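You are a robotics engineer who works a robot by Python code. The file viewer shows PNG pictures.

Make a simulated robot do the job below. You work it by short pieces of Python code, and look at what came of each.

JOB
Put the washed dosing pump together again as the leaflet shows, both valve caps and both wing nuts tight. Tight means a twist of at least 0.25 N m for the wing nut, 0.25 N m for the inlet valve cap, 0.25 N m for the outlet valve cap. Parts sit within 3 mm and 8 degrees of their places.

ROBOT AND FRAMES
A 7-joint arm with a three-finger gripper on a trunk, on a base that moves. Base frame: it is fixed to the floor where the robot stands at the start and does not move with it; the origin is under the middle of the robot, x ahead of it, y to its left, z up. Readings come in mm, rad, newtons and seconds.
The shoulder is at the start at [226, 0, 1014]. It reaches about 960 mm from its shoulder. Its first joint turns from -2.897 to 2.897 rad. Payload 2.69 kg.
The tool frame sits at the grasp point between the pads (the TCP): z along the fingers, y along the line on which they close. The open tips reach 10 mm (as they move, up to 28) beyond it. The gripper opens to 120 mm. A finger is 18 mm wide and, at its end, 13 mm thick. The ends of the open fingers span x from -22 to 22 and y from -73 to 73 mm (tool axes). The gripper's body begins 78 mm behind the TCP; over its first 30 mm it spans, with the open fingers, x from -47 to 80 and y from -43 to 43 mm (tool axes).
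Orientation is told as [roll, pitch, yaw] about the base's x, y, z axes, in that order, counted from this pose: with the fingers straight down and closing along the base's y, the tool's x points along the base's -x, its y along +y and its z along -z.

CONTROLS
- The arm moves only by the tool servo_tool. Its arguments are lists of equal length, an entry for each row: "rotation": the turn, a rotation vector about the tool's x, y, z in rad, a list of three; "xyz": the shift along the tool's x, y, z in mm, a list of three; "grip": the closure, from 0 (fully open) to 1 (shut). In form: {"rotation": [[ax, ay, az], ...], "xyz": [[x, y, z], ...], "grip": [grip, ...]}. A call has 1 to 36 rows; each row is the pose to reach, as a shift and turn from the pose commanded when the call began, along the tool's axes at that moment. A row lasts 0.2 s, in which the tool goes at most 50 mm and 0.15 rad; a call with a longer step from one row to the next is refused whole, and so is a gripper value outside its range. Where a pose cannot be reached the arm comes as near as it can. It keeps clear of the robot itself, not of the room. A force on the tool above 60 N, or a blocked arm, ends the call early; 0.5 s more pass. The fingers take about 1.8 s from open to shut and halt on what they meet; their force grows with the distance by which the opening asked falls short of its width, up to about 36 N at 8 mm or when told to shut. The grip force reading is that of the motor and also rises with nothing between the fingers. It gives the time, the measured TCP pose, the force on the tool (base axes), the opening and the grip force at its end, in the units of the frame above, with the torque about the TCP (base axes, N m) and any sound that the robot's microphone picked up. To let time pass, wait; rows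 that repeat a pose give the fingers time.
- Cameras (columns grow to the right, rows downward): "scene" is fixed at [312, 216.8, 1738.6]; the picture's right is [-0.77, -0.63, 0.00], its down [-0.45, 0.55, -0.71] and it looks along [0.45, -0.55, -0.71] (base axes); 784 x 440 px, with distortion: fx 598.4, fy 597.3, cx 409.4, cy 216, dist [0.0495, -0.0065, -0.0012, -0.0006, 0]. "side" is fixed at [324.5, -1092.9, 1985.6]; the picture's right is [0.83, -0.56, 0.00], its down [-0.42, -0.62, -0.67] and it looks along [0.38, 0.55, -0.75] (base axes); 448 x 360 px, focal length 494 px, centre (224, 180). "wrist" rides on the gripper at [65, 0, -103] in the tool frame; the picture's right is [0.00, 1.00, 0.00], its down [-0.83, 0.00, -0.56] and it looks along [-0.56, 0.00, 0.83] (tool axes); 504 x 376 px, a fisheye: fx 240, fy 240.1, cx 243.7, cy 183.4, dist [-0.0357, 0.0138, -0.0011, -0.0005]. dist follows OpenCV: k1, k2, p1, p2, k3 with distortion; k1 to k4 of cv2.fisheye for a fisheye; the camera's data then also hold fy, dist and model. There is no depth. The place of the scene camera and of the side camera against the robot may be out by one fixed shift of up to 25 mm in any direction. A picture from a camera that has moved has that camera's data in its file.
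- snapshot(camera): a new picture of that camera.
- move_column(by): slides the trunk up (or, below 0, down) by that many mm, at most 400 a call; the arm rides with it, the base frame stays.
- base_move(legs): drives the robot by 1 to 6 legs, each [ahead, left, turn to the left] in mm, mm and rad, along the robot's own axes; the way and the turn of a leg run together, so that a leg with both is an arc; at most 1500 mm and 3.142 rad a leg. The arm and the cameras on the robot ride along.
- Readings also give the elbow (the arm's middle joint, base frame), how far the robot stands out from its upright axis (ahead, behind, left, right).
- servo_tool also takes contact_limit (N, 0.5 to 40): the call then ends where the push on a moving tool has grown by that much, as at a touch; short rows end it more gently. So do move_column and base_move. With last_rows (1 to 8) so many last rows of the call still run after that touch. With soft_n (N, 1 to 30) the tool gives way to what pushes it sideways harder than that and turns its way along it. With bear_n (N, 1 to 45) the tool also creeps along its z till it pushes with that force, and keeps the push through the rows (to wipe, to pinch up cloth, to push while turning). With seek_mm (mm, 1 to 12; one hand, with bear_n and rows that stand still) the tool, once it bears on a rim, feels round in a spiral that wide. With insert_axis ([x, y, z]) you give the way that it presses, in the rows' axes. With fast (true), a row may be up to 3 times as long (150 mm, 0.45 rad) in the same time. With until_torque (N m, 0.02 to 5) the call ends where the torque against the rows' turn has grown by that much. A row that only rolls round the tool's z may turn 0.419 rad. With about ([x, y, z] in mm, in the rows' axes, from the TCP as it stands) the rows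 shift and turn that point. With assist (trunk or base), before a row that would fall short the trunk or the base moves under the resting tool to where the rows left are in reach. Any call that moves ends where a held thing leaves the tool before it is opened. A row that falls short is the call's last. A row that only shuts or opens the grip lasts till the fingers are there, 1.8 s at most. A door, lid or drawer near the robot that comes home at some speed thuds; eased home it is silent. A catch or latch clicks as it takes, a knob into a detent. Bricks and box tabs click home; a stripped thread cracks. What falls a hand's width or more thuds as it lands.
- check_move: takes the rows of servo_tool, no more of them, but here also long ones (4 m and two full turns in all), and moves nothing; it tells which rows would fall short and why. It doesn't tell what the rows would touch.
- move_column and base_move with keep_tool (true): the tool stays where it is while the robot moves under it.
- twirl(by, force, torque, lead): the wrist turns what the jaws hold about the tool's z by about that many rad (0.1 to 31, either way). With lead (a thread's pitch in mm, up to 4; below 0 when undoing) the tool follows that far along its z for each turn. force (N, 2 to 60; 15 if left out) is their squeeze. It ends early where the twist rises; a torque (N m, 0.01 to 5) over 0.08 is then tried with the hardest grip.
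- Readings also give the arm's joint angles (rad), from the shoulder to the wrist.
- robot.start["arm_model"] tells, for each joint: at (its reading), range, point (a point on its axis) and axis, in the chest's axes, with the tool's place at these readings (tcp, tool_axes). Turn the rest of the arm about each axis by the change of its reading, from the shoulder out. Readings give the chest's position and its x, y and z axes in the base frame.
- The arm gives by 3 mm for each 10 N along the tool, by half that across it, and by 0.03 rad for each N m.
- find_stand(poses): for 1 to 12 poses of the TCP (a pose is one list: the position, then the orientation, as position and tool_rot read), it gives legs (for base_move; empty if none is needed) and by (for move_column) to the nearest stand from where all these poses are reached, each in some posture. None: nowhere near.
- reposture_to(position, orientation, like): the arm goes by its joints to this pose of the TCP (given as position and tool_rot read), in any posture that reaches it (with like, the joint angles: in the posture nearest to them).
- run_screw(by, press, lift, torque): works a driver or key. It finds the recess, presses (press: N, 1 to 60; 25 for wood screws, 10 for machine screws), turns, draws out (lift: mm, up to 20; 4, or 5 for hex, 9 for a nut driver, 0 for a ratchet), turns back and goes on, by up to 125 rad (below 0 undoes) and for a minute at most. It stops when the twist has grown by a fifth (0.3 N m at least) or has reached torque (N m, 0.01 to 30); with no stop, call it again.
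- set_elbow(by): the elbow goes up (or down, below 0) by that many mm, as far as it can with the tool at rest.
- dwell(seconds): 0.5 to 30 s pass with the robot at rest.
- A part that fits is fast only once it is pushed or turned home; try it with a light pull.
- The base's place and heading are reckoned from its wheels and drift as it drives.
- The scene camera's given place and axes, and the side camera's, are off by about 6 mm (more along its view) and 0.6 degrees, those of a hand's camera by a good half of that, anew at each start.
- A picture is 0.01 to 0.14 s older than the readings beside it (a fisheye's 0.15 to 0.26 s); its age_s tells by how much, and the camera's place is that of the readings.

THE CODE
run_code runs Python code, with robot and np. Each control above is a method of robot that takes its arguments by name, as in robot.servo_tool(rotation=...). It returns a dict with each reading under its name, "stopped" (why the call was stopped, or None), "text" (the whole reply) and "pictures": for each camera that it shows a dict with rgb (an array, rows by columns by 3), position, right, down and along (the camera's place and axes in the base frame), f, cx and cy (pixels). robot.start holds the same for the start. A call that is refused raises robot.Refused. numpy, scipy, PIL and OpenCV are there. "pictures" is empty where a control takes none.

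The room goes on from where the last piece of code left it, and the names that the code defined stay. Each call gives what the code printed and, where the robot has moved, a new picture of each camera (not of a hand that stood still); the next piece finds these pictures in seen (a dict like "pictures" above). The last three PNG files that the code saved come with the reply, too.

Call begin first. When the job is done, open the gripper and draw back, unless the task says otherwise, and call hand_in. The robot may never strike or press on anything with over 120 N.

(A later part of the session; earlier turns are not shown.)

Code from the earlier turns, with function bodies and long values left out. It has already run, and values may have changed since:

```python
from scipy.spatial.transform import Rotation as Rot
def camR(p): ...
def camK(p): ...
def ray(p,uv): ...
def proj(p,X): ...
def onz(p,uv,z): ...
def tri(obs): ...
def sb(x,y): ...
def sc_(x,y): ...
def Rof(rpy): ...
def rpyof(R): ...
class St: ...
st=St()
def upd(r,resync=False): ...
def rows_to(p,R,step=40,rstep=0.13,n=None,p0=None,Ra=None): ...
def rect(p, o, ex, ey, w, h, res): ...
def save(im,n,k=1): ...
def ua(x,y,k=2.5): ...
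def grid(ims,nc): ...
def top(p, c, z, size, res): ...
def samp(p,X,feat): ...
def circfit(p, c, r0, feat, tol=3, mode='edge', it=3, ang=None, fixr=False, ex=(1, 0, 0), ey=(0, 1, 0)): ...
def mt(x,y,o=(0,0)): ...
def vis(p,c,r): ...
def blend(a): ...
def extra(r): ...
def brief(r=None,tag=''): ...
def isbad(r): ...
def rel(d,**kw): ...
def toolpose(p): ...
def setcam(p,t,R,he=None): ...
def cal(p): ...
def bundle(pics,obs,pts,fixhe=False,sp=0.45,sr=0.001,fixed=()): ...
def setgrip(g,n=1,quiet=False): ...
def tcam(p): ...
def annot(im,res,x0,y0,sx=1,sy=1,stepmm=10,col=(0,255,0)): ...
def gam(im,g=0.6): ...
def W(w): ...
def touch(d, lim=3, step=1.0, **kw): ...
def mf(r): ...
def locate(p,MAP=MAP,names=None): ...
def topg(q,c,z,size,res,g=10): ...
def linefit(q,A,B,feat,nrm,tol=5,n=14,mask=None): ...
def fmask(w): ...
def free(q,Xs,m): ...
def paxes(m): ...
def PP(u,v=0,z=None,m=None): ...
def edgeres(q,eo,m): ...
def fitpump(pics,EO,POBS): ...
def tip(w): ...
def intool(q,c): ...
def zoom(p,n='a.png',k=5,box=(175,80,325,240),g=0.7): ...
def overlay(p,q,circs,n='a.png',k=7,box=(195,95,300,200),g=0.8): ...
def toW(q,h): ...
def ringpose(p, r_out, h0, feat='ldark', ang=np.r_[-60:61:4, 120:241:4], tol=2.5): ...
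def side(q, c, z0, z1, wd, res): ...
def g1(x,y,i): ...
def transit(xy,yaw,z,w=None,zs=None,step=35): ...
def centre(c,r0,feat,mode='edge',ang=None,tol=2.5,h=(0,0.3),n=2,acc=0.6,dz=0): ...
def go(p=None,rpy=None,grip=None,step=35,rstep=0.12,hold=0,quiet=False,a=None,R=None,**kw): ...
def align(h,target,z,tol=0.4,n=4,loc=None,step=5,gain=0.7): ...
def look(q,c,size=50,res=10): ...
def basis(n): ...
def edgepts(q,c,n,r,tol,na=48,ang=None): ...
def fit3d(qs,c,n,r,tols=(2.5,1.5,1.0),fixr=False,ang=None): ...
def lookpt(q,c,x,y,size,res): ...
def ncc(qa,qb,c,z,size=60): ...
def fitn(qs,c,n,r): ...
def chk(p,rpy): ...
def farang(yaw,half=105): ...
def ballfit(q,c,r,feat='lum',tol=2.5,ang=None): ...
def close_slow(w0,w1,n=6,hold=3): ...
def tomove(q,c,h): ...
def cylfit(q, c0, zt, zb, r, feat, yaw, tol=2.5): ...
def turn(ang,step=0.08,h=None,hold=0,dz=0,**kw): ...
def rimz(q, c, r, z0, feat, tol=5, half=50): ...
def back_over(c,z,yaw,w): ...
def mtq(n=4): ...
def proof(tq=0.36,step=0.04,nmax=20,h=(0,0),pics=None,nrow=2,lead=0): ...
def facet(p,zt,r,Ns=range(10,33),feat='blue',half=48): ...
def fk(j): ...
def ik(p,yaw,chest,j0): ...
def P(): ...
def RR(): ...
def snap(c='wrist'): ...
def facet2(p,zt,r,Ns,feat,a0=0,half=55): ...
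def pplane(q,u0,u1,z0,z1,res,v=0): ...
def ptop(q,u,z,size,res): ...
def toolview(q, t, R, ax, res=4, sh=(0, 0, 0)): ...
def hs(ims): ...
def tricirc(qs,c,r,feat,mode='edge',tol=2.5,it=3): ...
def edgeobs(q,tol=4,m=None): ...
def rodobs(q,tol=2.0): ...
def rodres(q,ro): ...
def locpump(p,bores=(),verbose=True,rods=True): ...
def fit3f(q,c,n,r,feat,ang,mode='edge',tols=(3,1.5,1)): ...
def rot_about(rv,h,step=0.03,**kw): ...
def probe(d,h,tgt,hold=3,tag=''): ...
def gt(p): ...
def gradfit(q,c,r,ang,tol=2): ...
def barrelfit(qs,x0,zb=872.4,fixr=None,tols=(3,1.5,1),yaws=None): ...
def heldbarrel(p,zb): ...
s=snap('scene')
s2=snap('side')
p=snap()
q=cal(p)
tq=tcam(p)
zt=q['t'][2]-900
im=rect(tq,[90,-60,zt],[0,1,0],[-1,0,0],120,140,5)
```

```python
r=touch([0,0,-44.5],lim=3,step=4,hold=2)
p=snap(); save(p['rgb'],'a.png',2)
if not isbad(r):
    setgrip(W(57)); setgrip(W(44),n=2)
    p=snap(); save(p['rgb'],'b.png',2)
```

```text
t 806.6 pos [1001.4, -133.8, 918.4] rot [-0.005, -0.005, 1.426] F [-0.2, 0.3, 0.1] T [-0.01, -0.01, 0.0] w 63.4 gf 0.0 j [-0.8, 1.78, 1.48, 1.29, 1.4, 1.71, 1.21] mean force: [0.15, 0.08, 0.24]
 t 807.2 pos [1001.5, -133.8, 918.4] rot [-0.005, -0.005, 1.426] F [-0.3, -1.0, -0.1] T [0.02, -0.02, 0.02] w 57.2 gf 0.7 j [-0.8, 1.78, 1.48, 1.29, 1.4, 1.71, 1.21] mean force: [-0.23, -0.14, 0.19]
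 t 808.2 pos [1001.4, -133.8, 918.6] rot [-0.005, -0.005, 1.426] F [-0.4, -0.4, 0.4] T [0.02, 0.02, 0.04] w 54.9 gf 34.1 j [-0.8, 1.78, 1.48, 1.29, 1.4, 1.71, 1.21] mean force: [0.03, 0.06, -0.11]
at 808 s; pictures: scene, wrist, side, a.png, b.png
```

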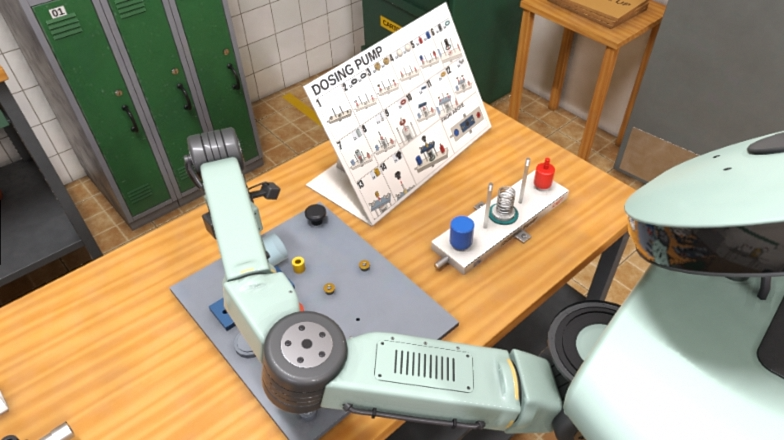

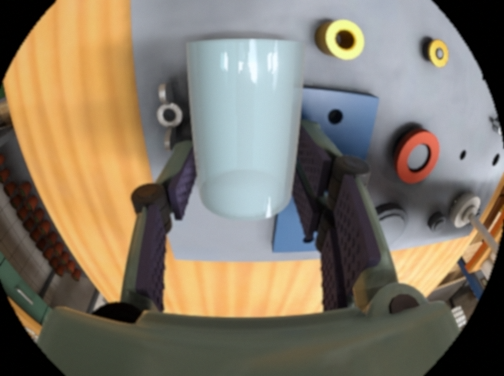

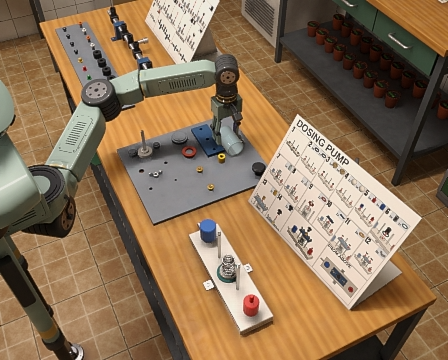

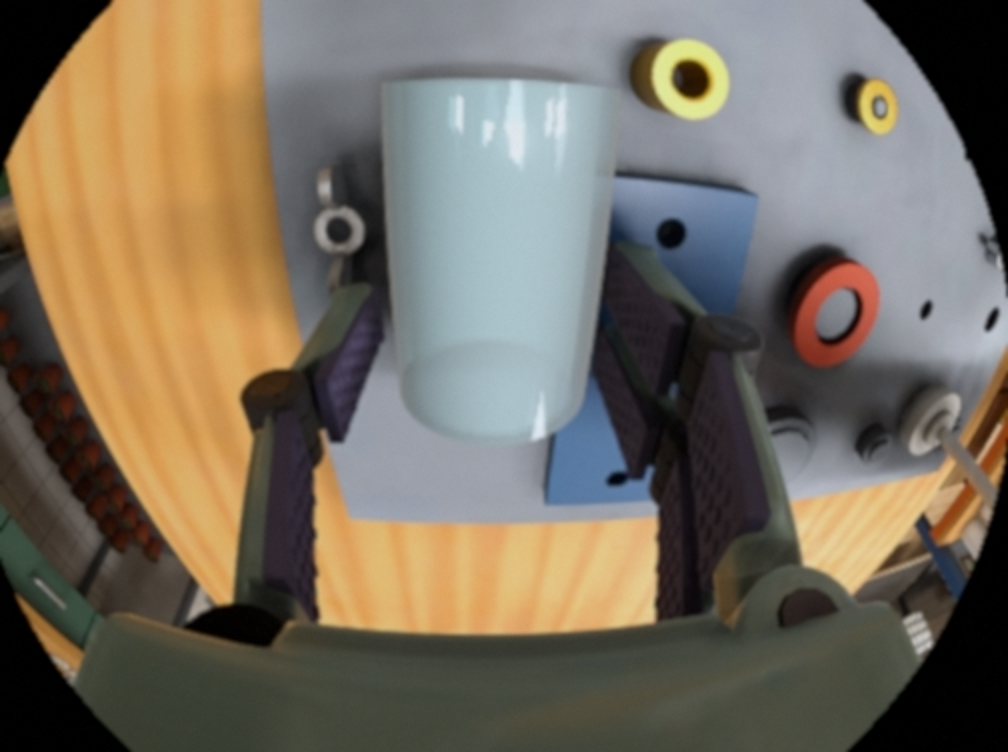

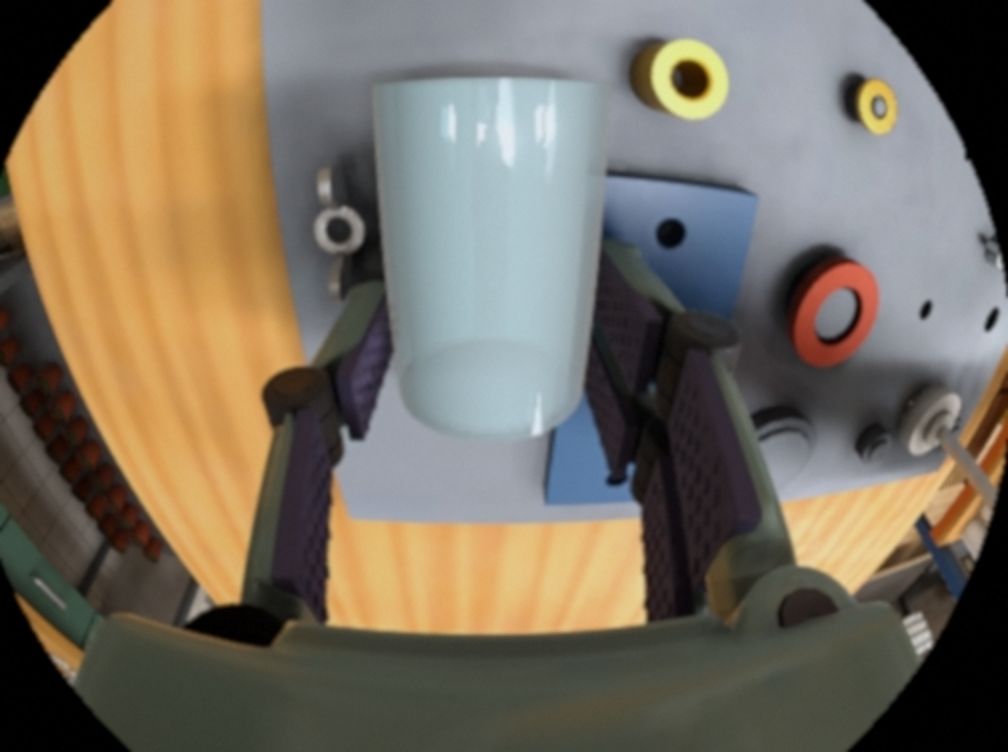

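```python
r=rel([0,0,8],step=4,hold=2)
r=rel([0,0,32],step=8,hold=2)
def lean(yaw,th): return Rof([0,0,yaw])@Rot.from_rotvec([0,th,0]).as_matrix()
def chkpath(L):
    ro=[];xy=[]
    for p_,R_ in L:
        ro.append(Rot.from_matrix(st.cR.T@R_).as_rotvec().tolist()); xy.append((st.cR.T@(np.array(p_)-st.cp)).tolist())
    r=robot.check_move(rotation=ro,xyz=xy,grip=[st.grip]*len(ro)); print(r['text'][:900])
for yaw in (0.3,0.6):
    chkpath([([790,-232,958],lean(yaw,0)),([790,-232,918],lean(yaw,0)),([760,-240,908],lean(yaw,-0.785)),([760,-240,960],lean(yaw,-0.785)),([760,-240,960],lean(yaw,0)),([760,-240,960],lean(yaw,0.785)),([760,-240,930],lean(yaw,0.785)),([830,-220,1000],lean(yaw,0.785))])
print(robot.start['arm_model'])
```

```text
t 809.3 pos [1002.2, -134.5, 925.8] rot [-0.005, -0.005, 1.426] F [0.1, 0.0, -1.7] T [0.03, 0.03, -0.01] w 54.9 gf 34.5 j [-0.8, 1.79, 1.48, 1.28, 1.39, 1.72, 1.21] mean force: [-0.15, 0.03, -0.95]
 t 810.8 pos [1003.0, -131.4, 957.6] rot [-0.005, -0.005, 1.426] F [-0.2, -0.7, -0.5] T [-0.02, -0.01, 0.0] w 54.9 gf 34.2 j [-0.78, 1.83, 1.45, 1.24, 1.36, 1.76, 1.23] mean force: [-0.64, 0.44, -0.26]
would fall short: row 3, 4, 5 (row 3: joint 4 at its end (1 is at the shoulder); short by 11.0 mm and 0.262 rad; another posture of the arm reaches the last pose; with assist the robot looks for a place from which the rows are in reach)
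would fall short: row 3, 4 (row 3: joint 4 at its end (1 is at the shoulder); short by 6.0 mm and 0.14 rad; another posture of the arm reaches the last pose; with assist the robot looks for a place from which the rows are in reach)
{'at': [-1.69105, 1.77971, 0.98943, 2.21325, 1.03271, 1.88164, 2.47034], 'range': [[-2.86234, 2.86234], [-1.15192, 2.16421], [-2.56563, 2.56563], [0.03491, 2.56563], [-2.86234, 2.86234], [-2.00713, 2.00713], [-3.00197, 3.00197]], 'point': [[100.0, 0.0, 100.0], [100.0, 0.0, 0.0], [87.3, 104.9, 22.4], [87.5, 349.2, 93.6], [187.9, 308.1, 146.1], [370.4, 163.2, 220.9], [370.4, 163.2, 150.9]], 'axis': [[0.0, 0.0, -1.0], [0.9928, 0.12, 0.0], [-0.1174, 0.9712, 0.2073], [0.5245, 0.2379, -0.8175], [0.7455, -0.5921, 0.306], [0.6219, 0.7831, 0.0], [0.0001, -0.0001, -1.0]], 'slides': [False, False, False, False, False, False, False], 'tcp': [370.4, 163.2, -14.4], 'tool_axes': [[-1.0, 0.0, -0.0001], [0.0, 1.0, -0.0001], [0.0001, -0.0001, -1.0]]}
at 811 s; pictures: scene, wrist, side
```

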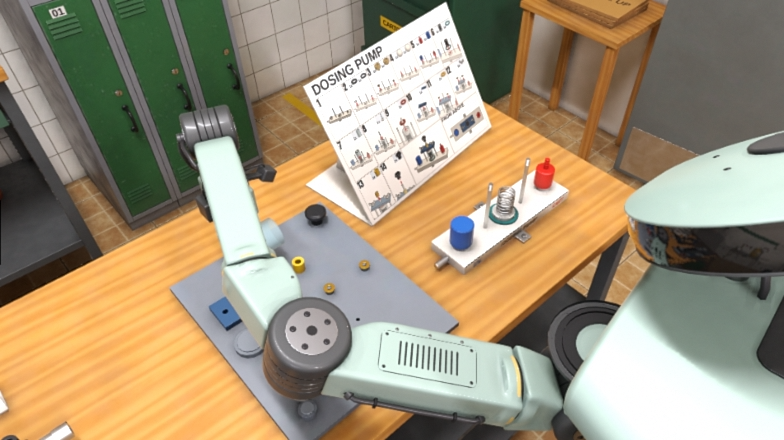

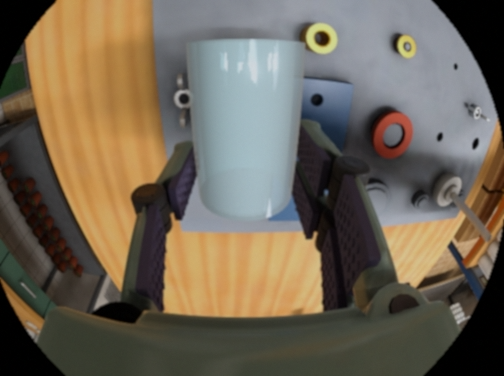

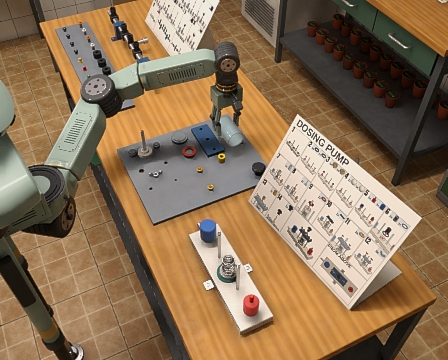

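```python
for yaw,th in ((0.8,0.785),(0.8,0.70),(0.95,0.785)):
    a=np.array([-np.cos(yaw),-np.sin(yaw),0]); T0=np.array([812,-218,918.]); T1=T0+a*37; T1[2]=908
    print(yaw,th,T1)
    chkpath([(T0+[0,0,40],lean(yaw,0)),(T0,lean(yaw,0)),(T1,lean(yaw,-th)),(T1+[0,0,50],lean(yaw,-th)),(T1+[0,0,50],lean(yaw,0)),(T1+[0,0,50],lean(yaw,np.pi/2-th)),(T1+[0,0,25],lean(yaw,np.pi/2-th)),(T1-a*70+[0,0,95],lean(yaw,np.pi/2-th))])
print(st.last['elbow'],st.last['chest position'])
```

```text
0.8 0.785 [ 786.22 -244.54  908.  ]
every row is in reach
0.8 0.7 [ 786.22 -244.54  908.  ]
every row is in reach
0.95 0.785 [ 790.48 -248.1   908.  ]
every row is in reach
[674.0, 0.2, 1115.5] [304.3, -218.8, 1019.5]
at 811 s; pictures: scene, wrist, side
```

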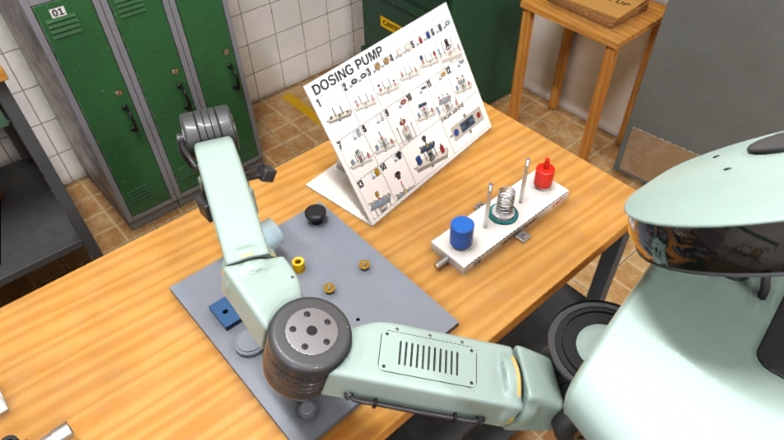

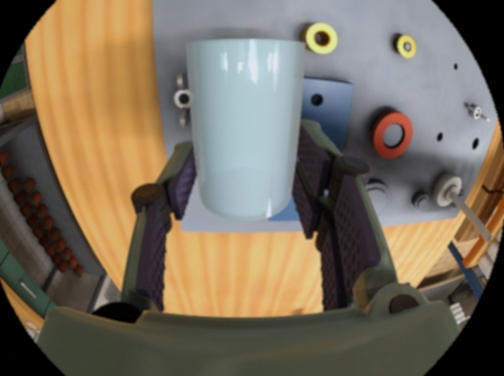

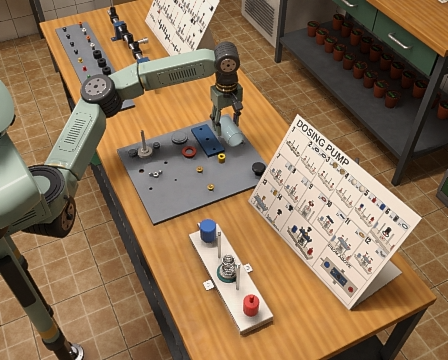

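```python
r=go([905,-175,958],[0,0,1.1],step=15,rstep=0.06); assert not isbad(r) and r['gripper_force']>20
r=go([810,-220,958],[0,0,0.8],step=15,rstep=0.06,hold=2); assert not isbad(r) and r['gripper_force']>20
p=snap(); q=cal(p); save(p['rgb'],'a.png',2)
save(topg(q,[790,-240],872.4,240,3,20),'b.png')
```

```text
t 812.9 pos [904.2, -174.3, 956.2] rot [-0.003, -0.002, 1.101] F [0.5, -0.2, -1.5] T [0.0, -0.03, 0.01] w 54.9 gf 33.4 j [-0.97, 1.82, 1.35, 1.69, 1.29, 1.76, 1.27]
 t 814.9 pos [808.0, -219.4, 957.8] rot [-0.002, 0.003, 0.799] F [0.8, 0.7, -0.7] T [0.0, 0.01, -0.01] w 54.9 gf 34.3 j [-1.06, 1.8, 1.23, 2.03, 1.21, 1.76, 1.3] mean force: [-0.19, -0.16, -0.39]
at 815 s; pictures: scene, wrist, side, a.png, b.png
```

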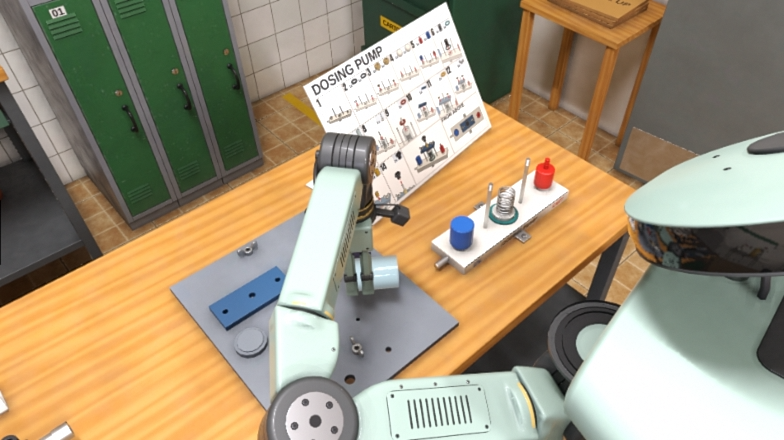

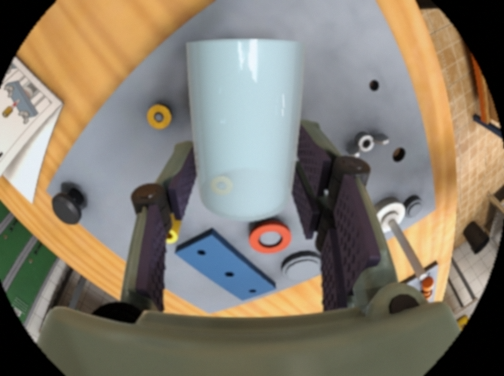

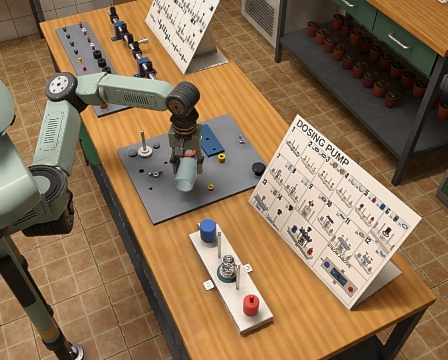

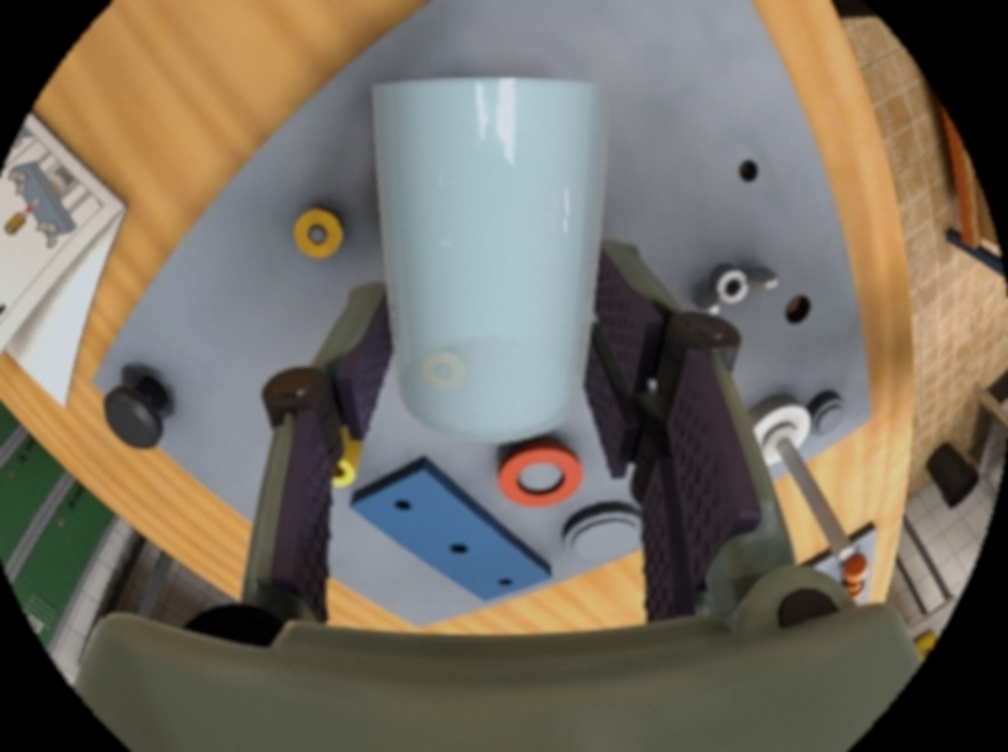

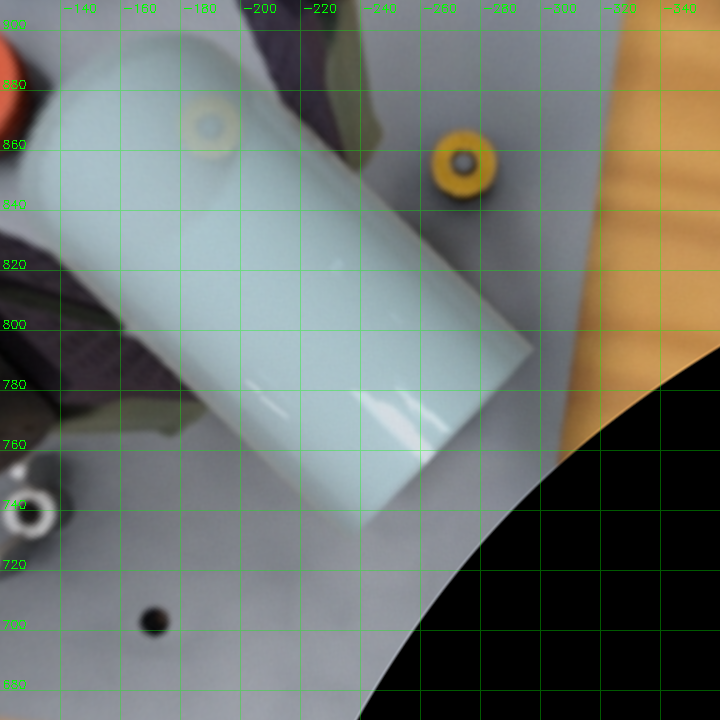

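```python
r=go([805,-215,926],step=10,hold=2)
r=touch([0,0,-11],lim=2,step=1.5)
print(r['text'][:200])
p=snap(); save(p['rgb'],'a.png',2)
```

```text
t 816.4 pos [803.9, -215.0, 927.4] rot [-0.002, 0.003, 0.799] F [0.0, 0.0, -1.1] T [0.0, -0.02, 0.04] w 54.9 gf 34.5 j [-1.08, 1.76, 1.28, 2.08, 1.26, 1.72, 1.29] mean force: [-0.49, 0.01, -1.01]
 t 818.6 pos [803.9, -214.5, 918.3] rot [-0.002, 0.003, 0.799] F [-0.5, -0.4, 0.8] T [-0.01, -0.02, 0.0] w 54.9 gf 34.1 j [-1.09, 1.75, 1.3, 2.09, 1.28, 1.71, 1.29] stopped in row 8: the force on the tool changed by as much as was asked; the commanded pose now lies on the row's line, as far along as the tool got
time: 818.6
position: [803.9, -214.5, 918.3]
tool_rot: [-0.002, 0.003, 0.799]
wrist_force: [-0.5, -0.4, 0.8]
wrist_torque: [-0.01, -0.02, 0.0]
gripper_width: 54.9
gripper_force: 34.1
joint angles: [-1
at 819 s; pictures: scene, wrist, side, a.png
```

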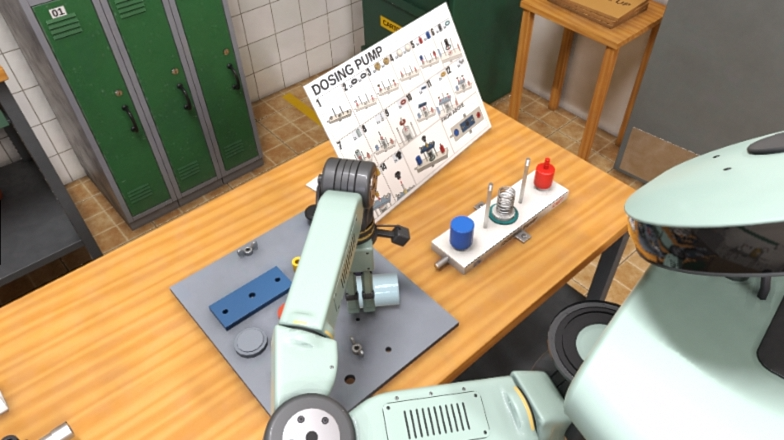

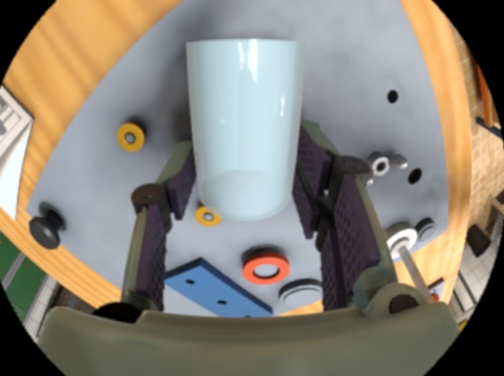

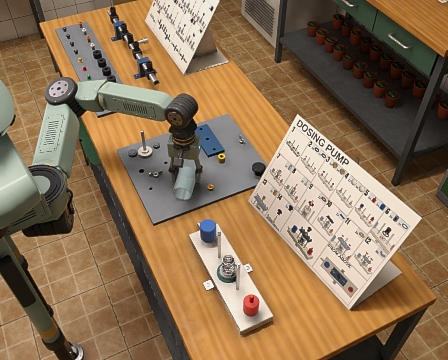

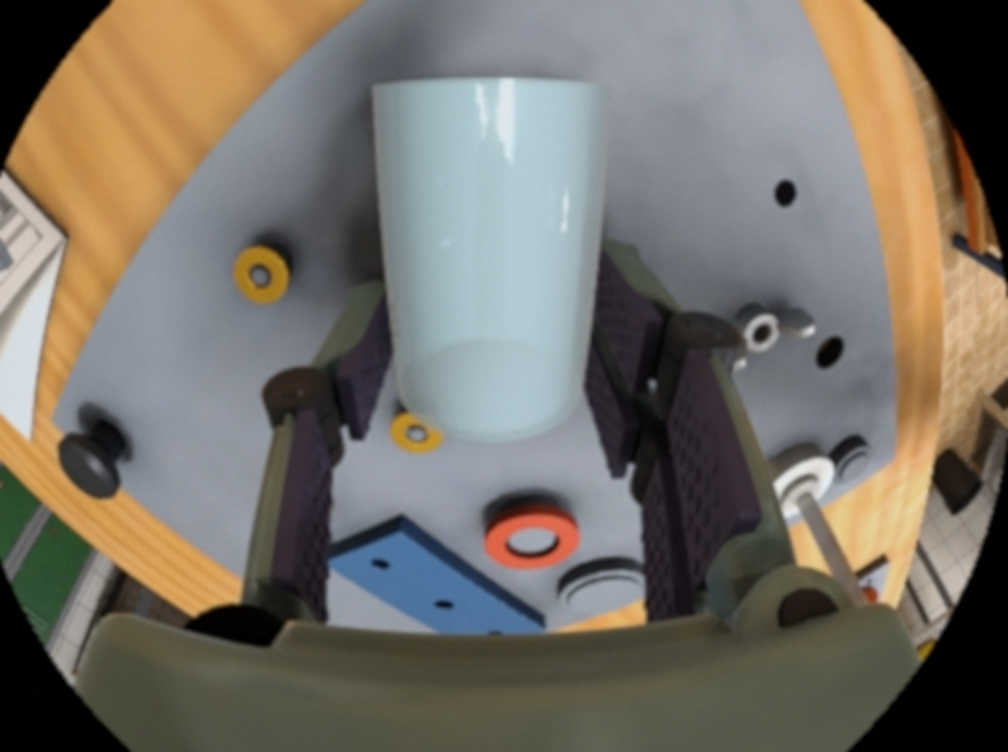

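```python
setgrip(W(63),n=2)
yaw=0.8; a=np.array([-np.cos(yaw),-np.sin(yaw),0]); T0=st.cp.copy(); T1=T0+a*37; T1[2]=913
r=go(T1,R=lean(yaw,-0.785),step=5,rstep=0.07,hold=2,a=0)
p=snap(); save(p['rgb'],'a.png',2)
s2=snap('side'); save(s2['rgb'][110:250,110:270],'b.png',5)
s=snap('scene'); save(s['rgb'][180:380,280:520],'c.png',4)
```

```text
t 819.4 pos [803.9, -214.5, 918.4] rot [-0.002, 0.003, 0.799] F [-0.1, 0.2, 0.2] T [-0.03, -0.03, 0.01] w 62.8 gf 0.1 j [-1.09, 1.75, 1.3, 2.09, 1.28, 1.71, 1.29] mean force: [-0.17, -0.34, -0.01]
 t 822.4 pos [779.5, -240.6, 913.6] rot [-0.001, -0.783, 0.794] F [-0.5, 0.1, -0.1] T [0.01, -0.02, -0.02] w 62.8 gf 0.1 j [-0.8, 2.08, 1.52, 2.48, 1.71, 1.81, 0.69] mean force: [0.41, 0.27, 0.03]
at 822 s; pictures: scene, wrist, side, a.png, b.png, c.png
```

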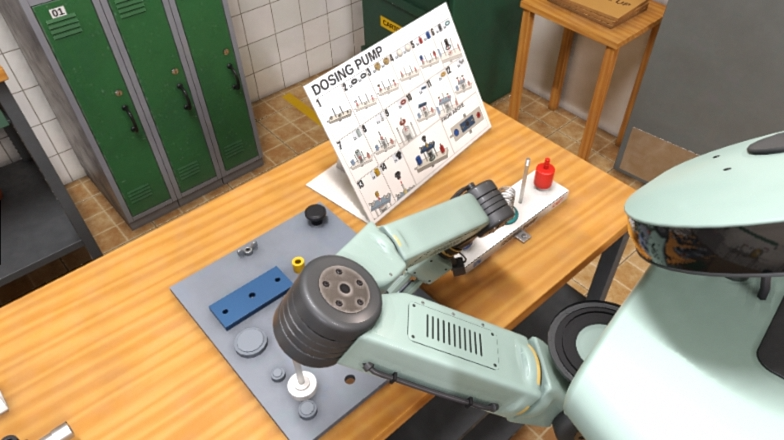

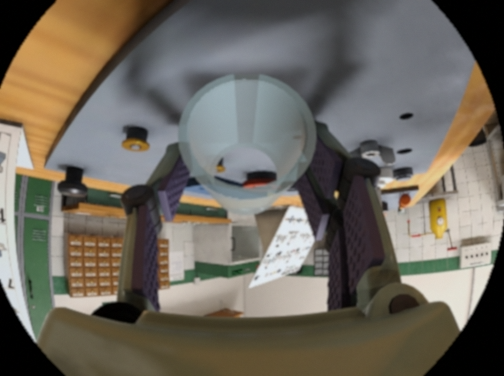

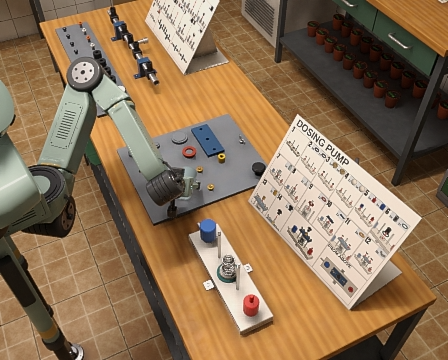

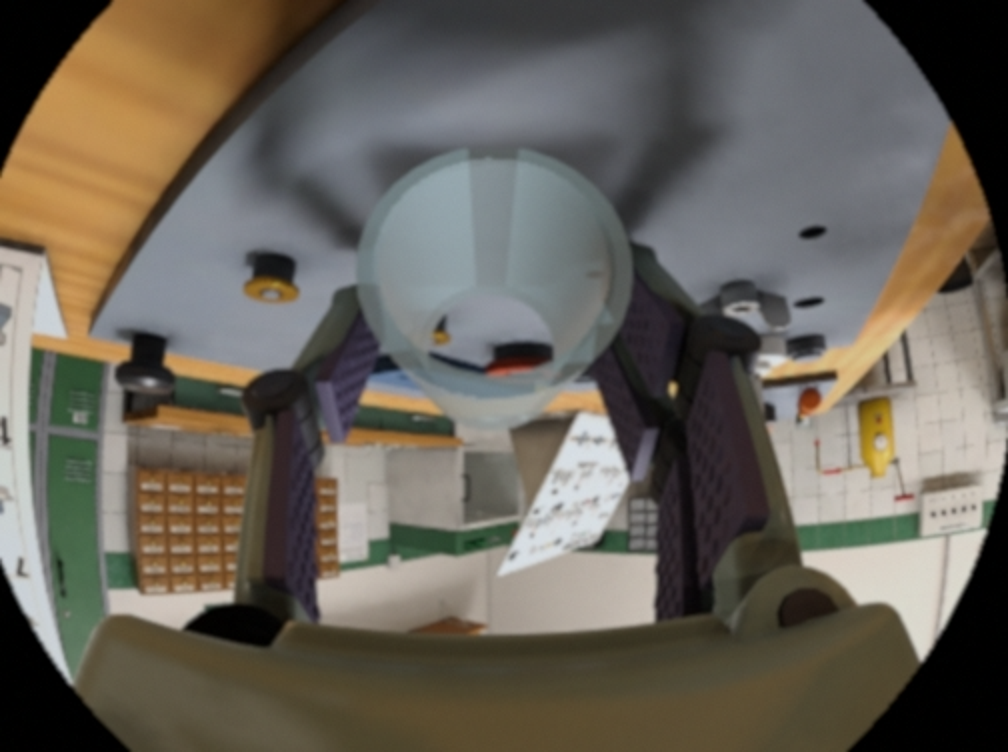

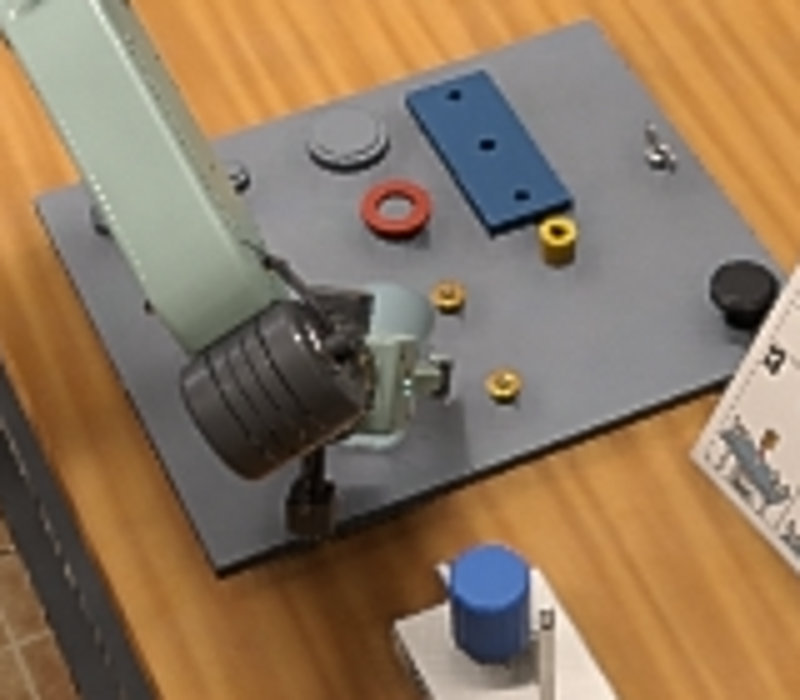

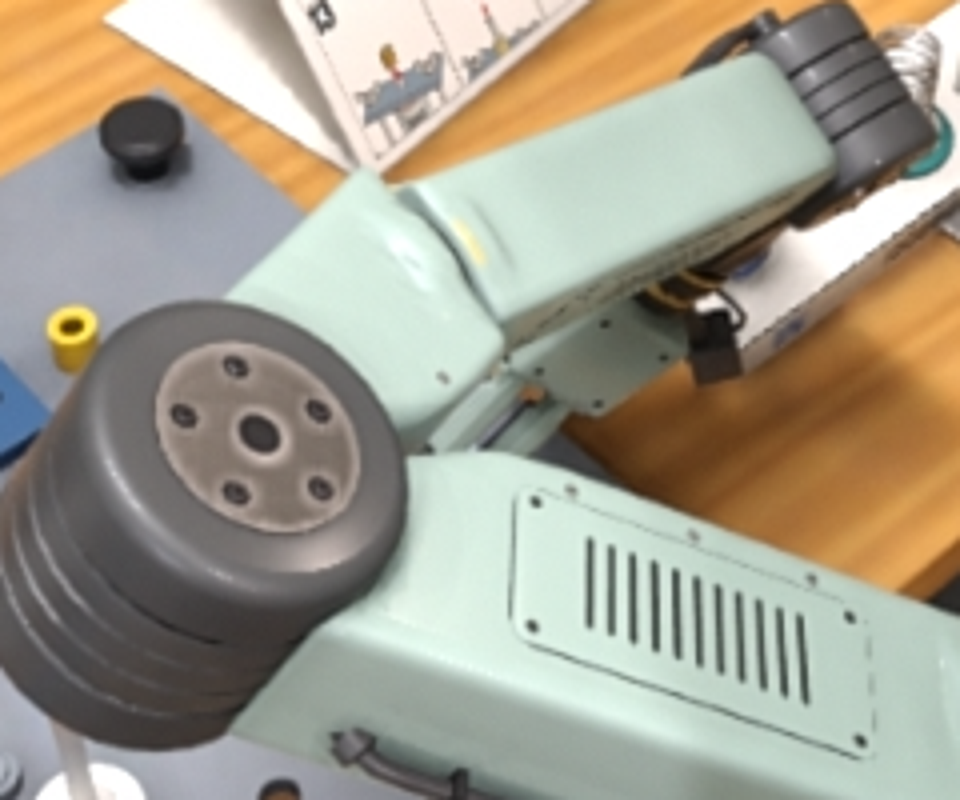

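```python
pb3=p
r=touch([0,0,-3.5],lim=2.5,step=1.2,hold=2)
if isbad(r): rel([0,0,2],hold=2)
setgrip(W(58)); setgrip(W(44),n=2)
p=snap(); save(p['rgb'],'a.png',2)
r=rel([0,0,10],step=4,hold=2)
p=snap(); save(p['rgb'],'b.png',2); print(st.last['elbow'])
```

```text
t 823.6 pos [778.9, -241.3, 909.0] rot [0.001, -0.783, 0.794] F [0.0, 0.7, 0.3] T [-0.02, -0.03, 0.01] w 62.8 gf 0.1 j [-0.8, 2.07, 1.53, 2.48, 1.72, 1.81, 0.68] mean force: [0.31, 0.02, -0.36]
 t 824.2 pos [779.0, -241.3, 909.0] rot [0.001, -0.783, 0.794] F [0.3, 0.8, -0.1] T [0.0, 0.0, 0.0] w 57.6 gf 0.0 j [-0.8, 2.07, 1.53, 2.48, 1.72, 1.81, 0.68] mean force: [-0.26, 0.03, -0.36]
 t 825.2 pos [778.9, -241.3, 909.1] rot [0.001, -0.783, 0.794] F [0.2, 0.5, 0.6] T [-0.01, -0.01, 0.01] w 54.8 gf 35.6 j [-0.8, 2.07, 1.53, 2.48, 1.72, 1.81, 0.68] mean force: [-0.08, -0.15, 0.19]
 t 826.3 pos [777.6, -240.7, 919.6] rot [0.0, -0.78, 0.794] F [-0.2, -0.2, -0.6] T [0.0, 0.04, -0.01] w 54.8 gf 36.1 j [-0.81, 2.08, 1.5, 2.48, 1.69, 1.82, 0.7] mean force: [-0.26, 0.07, -0.55]
[645.4, -16.7, 1200.0]
at 826 s; pictures: scene, wrist, side, a.png, b.png
```

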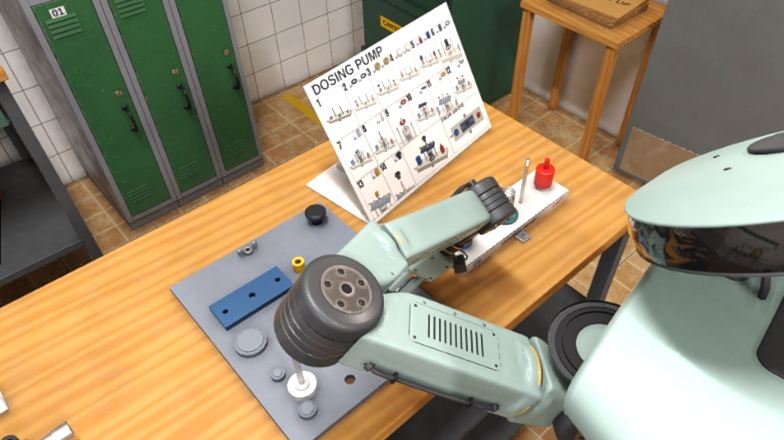

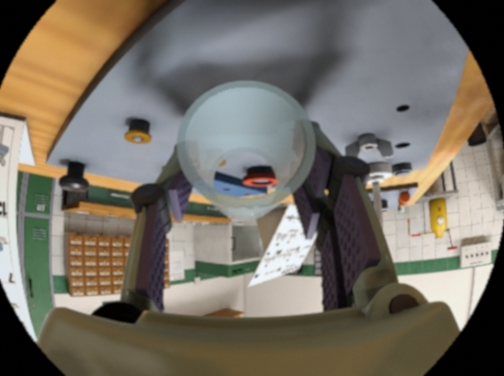

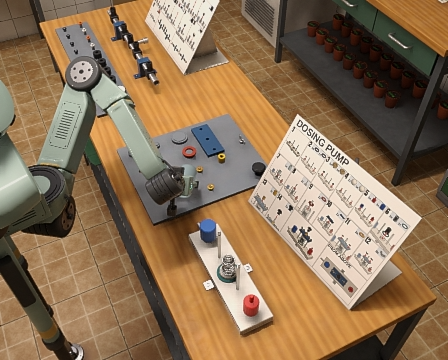

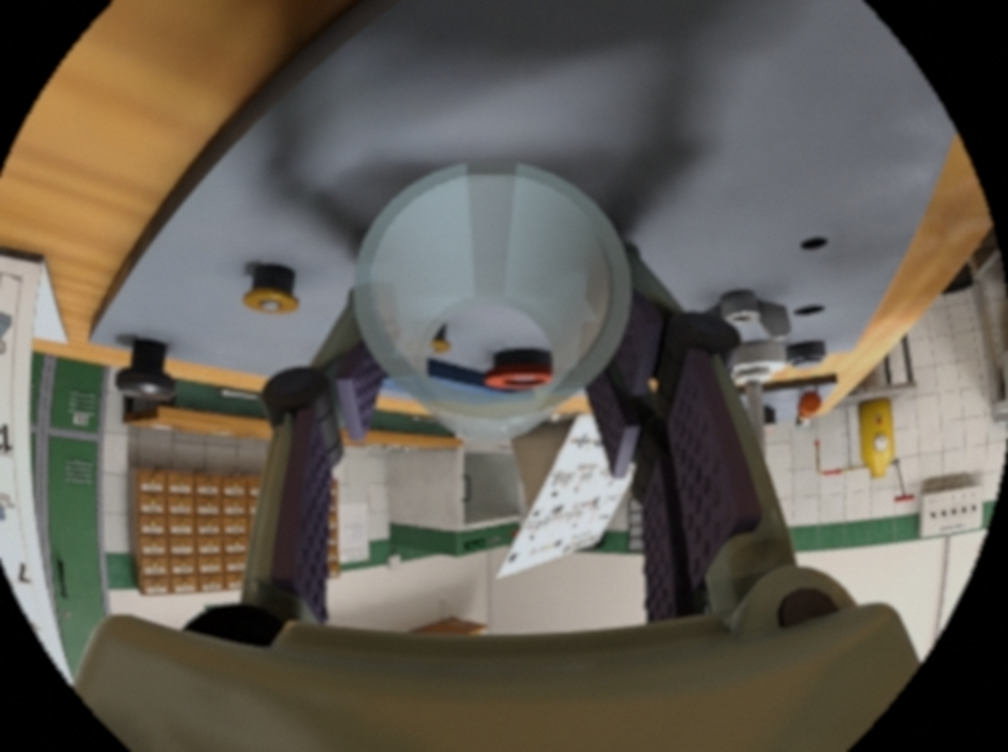

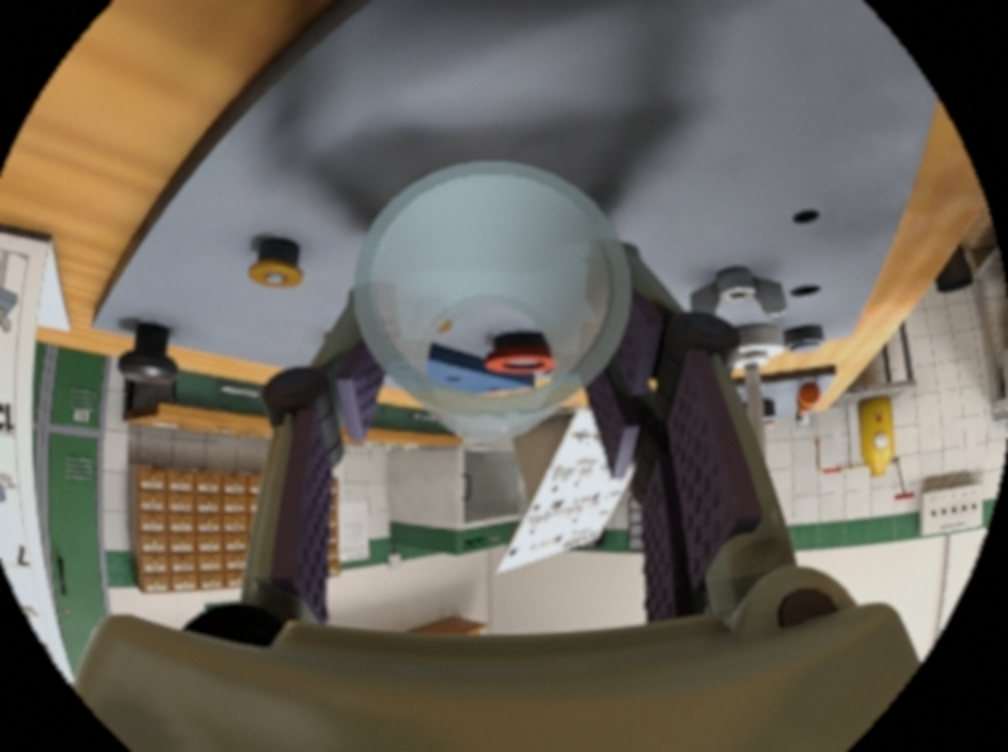

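```python
r=go([780,-240,950],step=8); assert not isbad(r) and r['gripper_force']>20
r=go([782,-238,950],R=lean(yaw,0),rstep=0.07,a=0); assert not isbad(r) and r['gripper_force']>20
print(st.last['elbow'])
r=go([782,-238,948],R=lean(yaw,0.788),rstep=0.07,hold=2,a=0); assert not isbad(r) and r['gripper_force']>20
print(st.last['elbow'])
p=snap(); save(p['rgb'],'a.png',2)
s2=snap('side'); save(s2['rgb'][110:250,110:270],'b.png',5)
s=snap('scene'); save(s['rgb'][180:380,280:520],'c.png',4)
```

```text
t 827.5 pos [779.1, -240.1, 950.7] rot [-0.001, -0.782, 0.796] F [0.6, 0.0, -1.0] T [0.01, -0.01, 0.02] w 54.8 gf 36.1 j [-0.86, 2.11, 1.4, 2.45, 1.63, 1.83, 0.77]
 t 830.2 pos [782.6, -235.6, 949.6] rot [-0.001, -0.002, 0.794] F [1.1, -0.1, -0.5] T [-0.02, 0.04, 0.01] w 54.8 gf 35.7 j [-1.06, 1.8, 1.23, 2.12, 1.19, 1.73, 1.22]
[596.8, 70.0, 1115.4]
 t 833.2 pos [779.8, -236.8, 947.4] rot [-0.006, 0.786, 0.794] F [0.2, -0.2, -0.9] T [0.0, 0.01, -0.01] w 54.8 gf 35.9 j [-1.06, 1.55, 1.31, 1.76, 0.73, 1.8, 1.44] mean force: [0.15, 0.0, -0.81]
[607.0, 81.7, 1016.9]
at 833 s; pictures: scene, wrist, side, a.png, b.png, c.png
```

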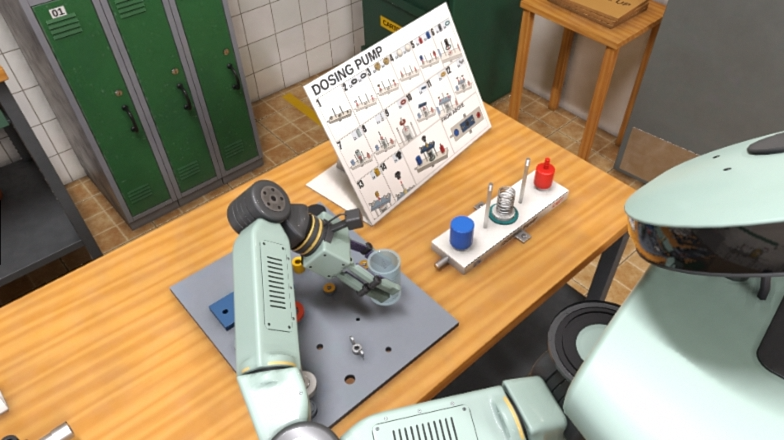

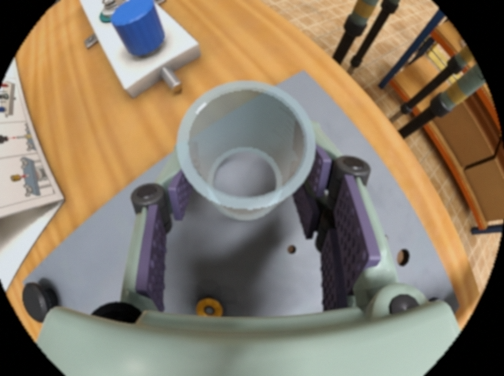

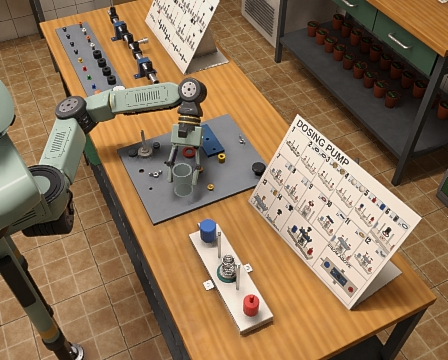

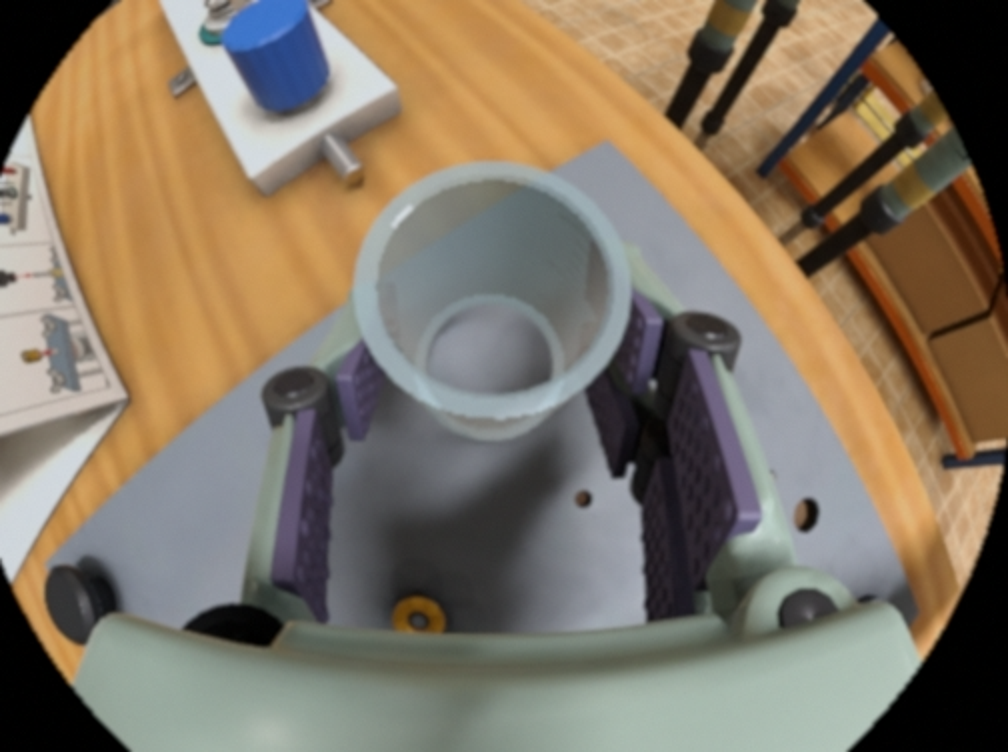

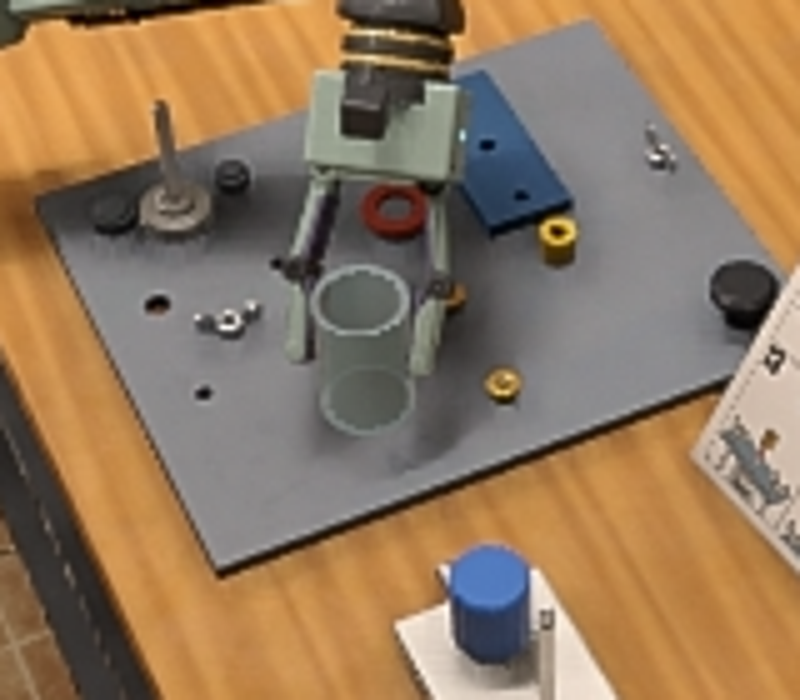

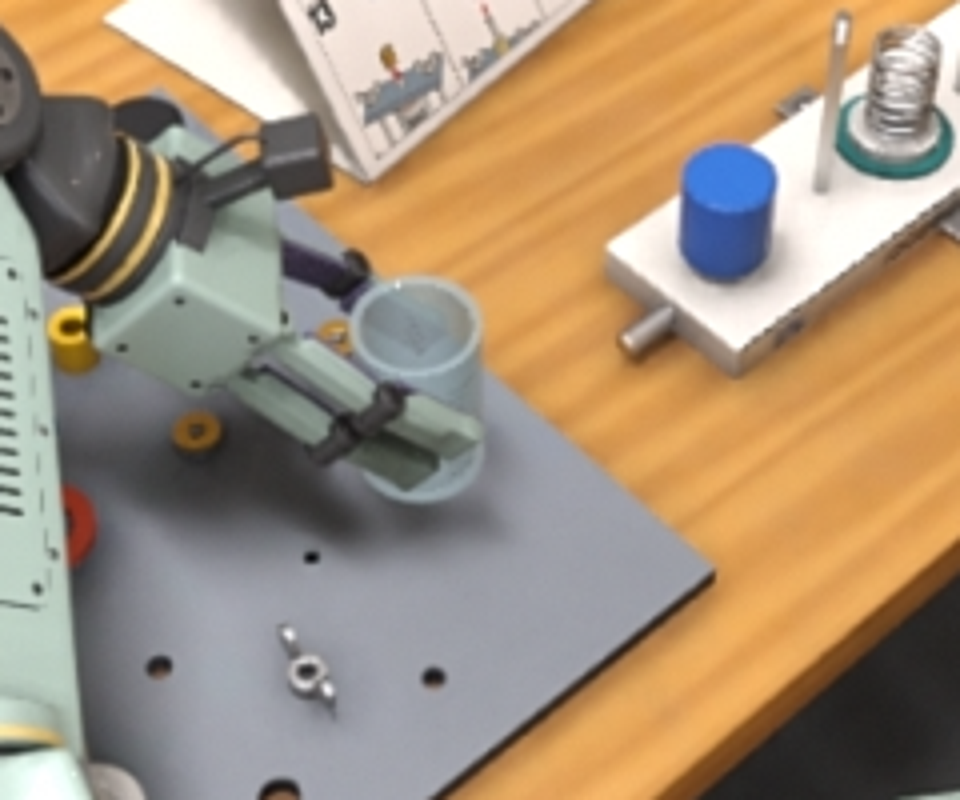

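```python
r=rel([0,0,-9],step=4,hold=1)
r=touch([0,0,-12],lim=2,step=1.2)
print(st.last['elbow'])
p=snap(); save(p['rgb'],'a.png',2)
if isbad(r):
    setgrip(W(64),n=2); setgrip(W(76))
    r=go(st.cp-st.cR[:,2]*30+[0,0,10],step=8,a=0)
    r=go(st.cp-st.cR[:,2]*15+[0,0,25],step=10,hold=2,a=0)
    p=snap(); save(p['rgb'],'b.png',2)
```

```text
t 834.1 pos [781.4, -237.1, 938.9] rot [-0.006, 0.786, 0.794] F [-0.1, 0.4, -0.8] T [0.03, 0.01, 0.02] w 54.8 gf 36.1 j [-1.07, 1.55, 1.33, 1.77, 0.74, 1.79, 1.45]
 t 837.1 pos [781.6, -237.4, 928.6] rot [-0.004, 0.786, 0.794] F [0.1, -0.1, -0.2] T [-0.07, -0.01, 0.02] w 54.8 gf 36.5 j [-1.07, 1.53, 1.35, 1.78, 0.76, 1.78, 1.46] stopped in row 11: the force on the tool changed by as much as was asked; the commanded pose now lies on the row's line, as far along as the tool got
[605.5, 81.5, 1011.0]
 t 837.8 pos [781.6, -237.4, 928.6] rot [-0.004, 0.786, 0.794] F [-0.4, -0.2, -0.4] T [-0.04, -0.01, 0.02] w 63.9 gf 0.1 j [-1.07, 1.53, 1.35, 1.78, 0.76, 1.78, 1.46] mean force: [-0.36, 0.01, -0.09]
 t 838.5 pos [781.6, -237.4, 928.6] rot [-0.004, 0.786, 0.794] F [0.1, 0.5, 1.0] T [-0.02, 0.01, 0.02] w 76.0 gf 0.4 j [-1.07, 1.53, 1.35, 1.78, 0.76, 1.78, 1.46] mean force: [0.24, -0.25, 0.29]
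 t 839.9 pos [795.3, -221.6, 960.1] rot [-0.004, 0.786, 0.794] F [0.3, -0.2, -0.4] T [0.03, 0.02, 0.01] w 76.0 gf 0.0 j [-1.06, 1.65, 1.35, 1.68, 0.66, 1.81, 1.52]
 t 841.1 pos [803.5, -215.1, 996.4] rot [-0.007, 0.785, 0.794] F [0.5, 0.9, 0.2] T [0.02, -0.07, 0.01] w 76.0 gf 0.0 j [-1.04, 1.69, 1.3, 1.61, 0.62, 1.87, 1.51] mean force: [0.1, -0.07, 0.42]
at 841 s; pictures: scene, wrist, side, a.png, b.png
```

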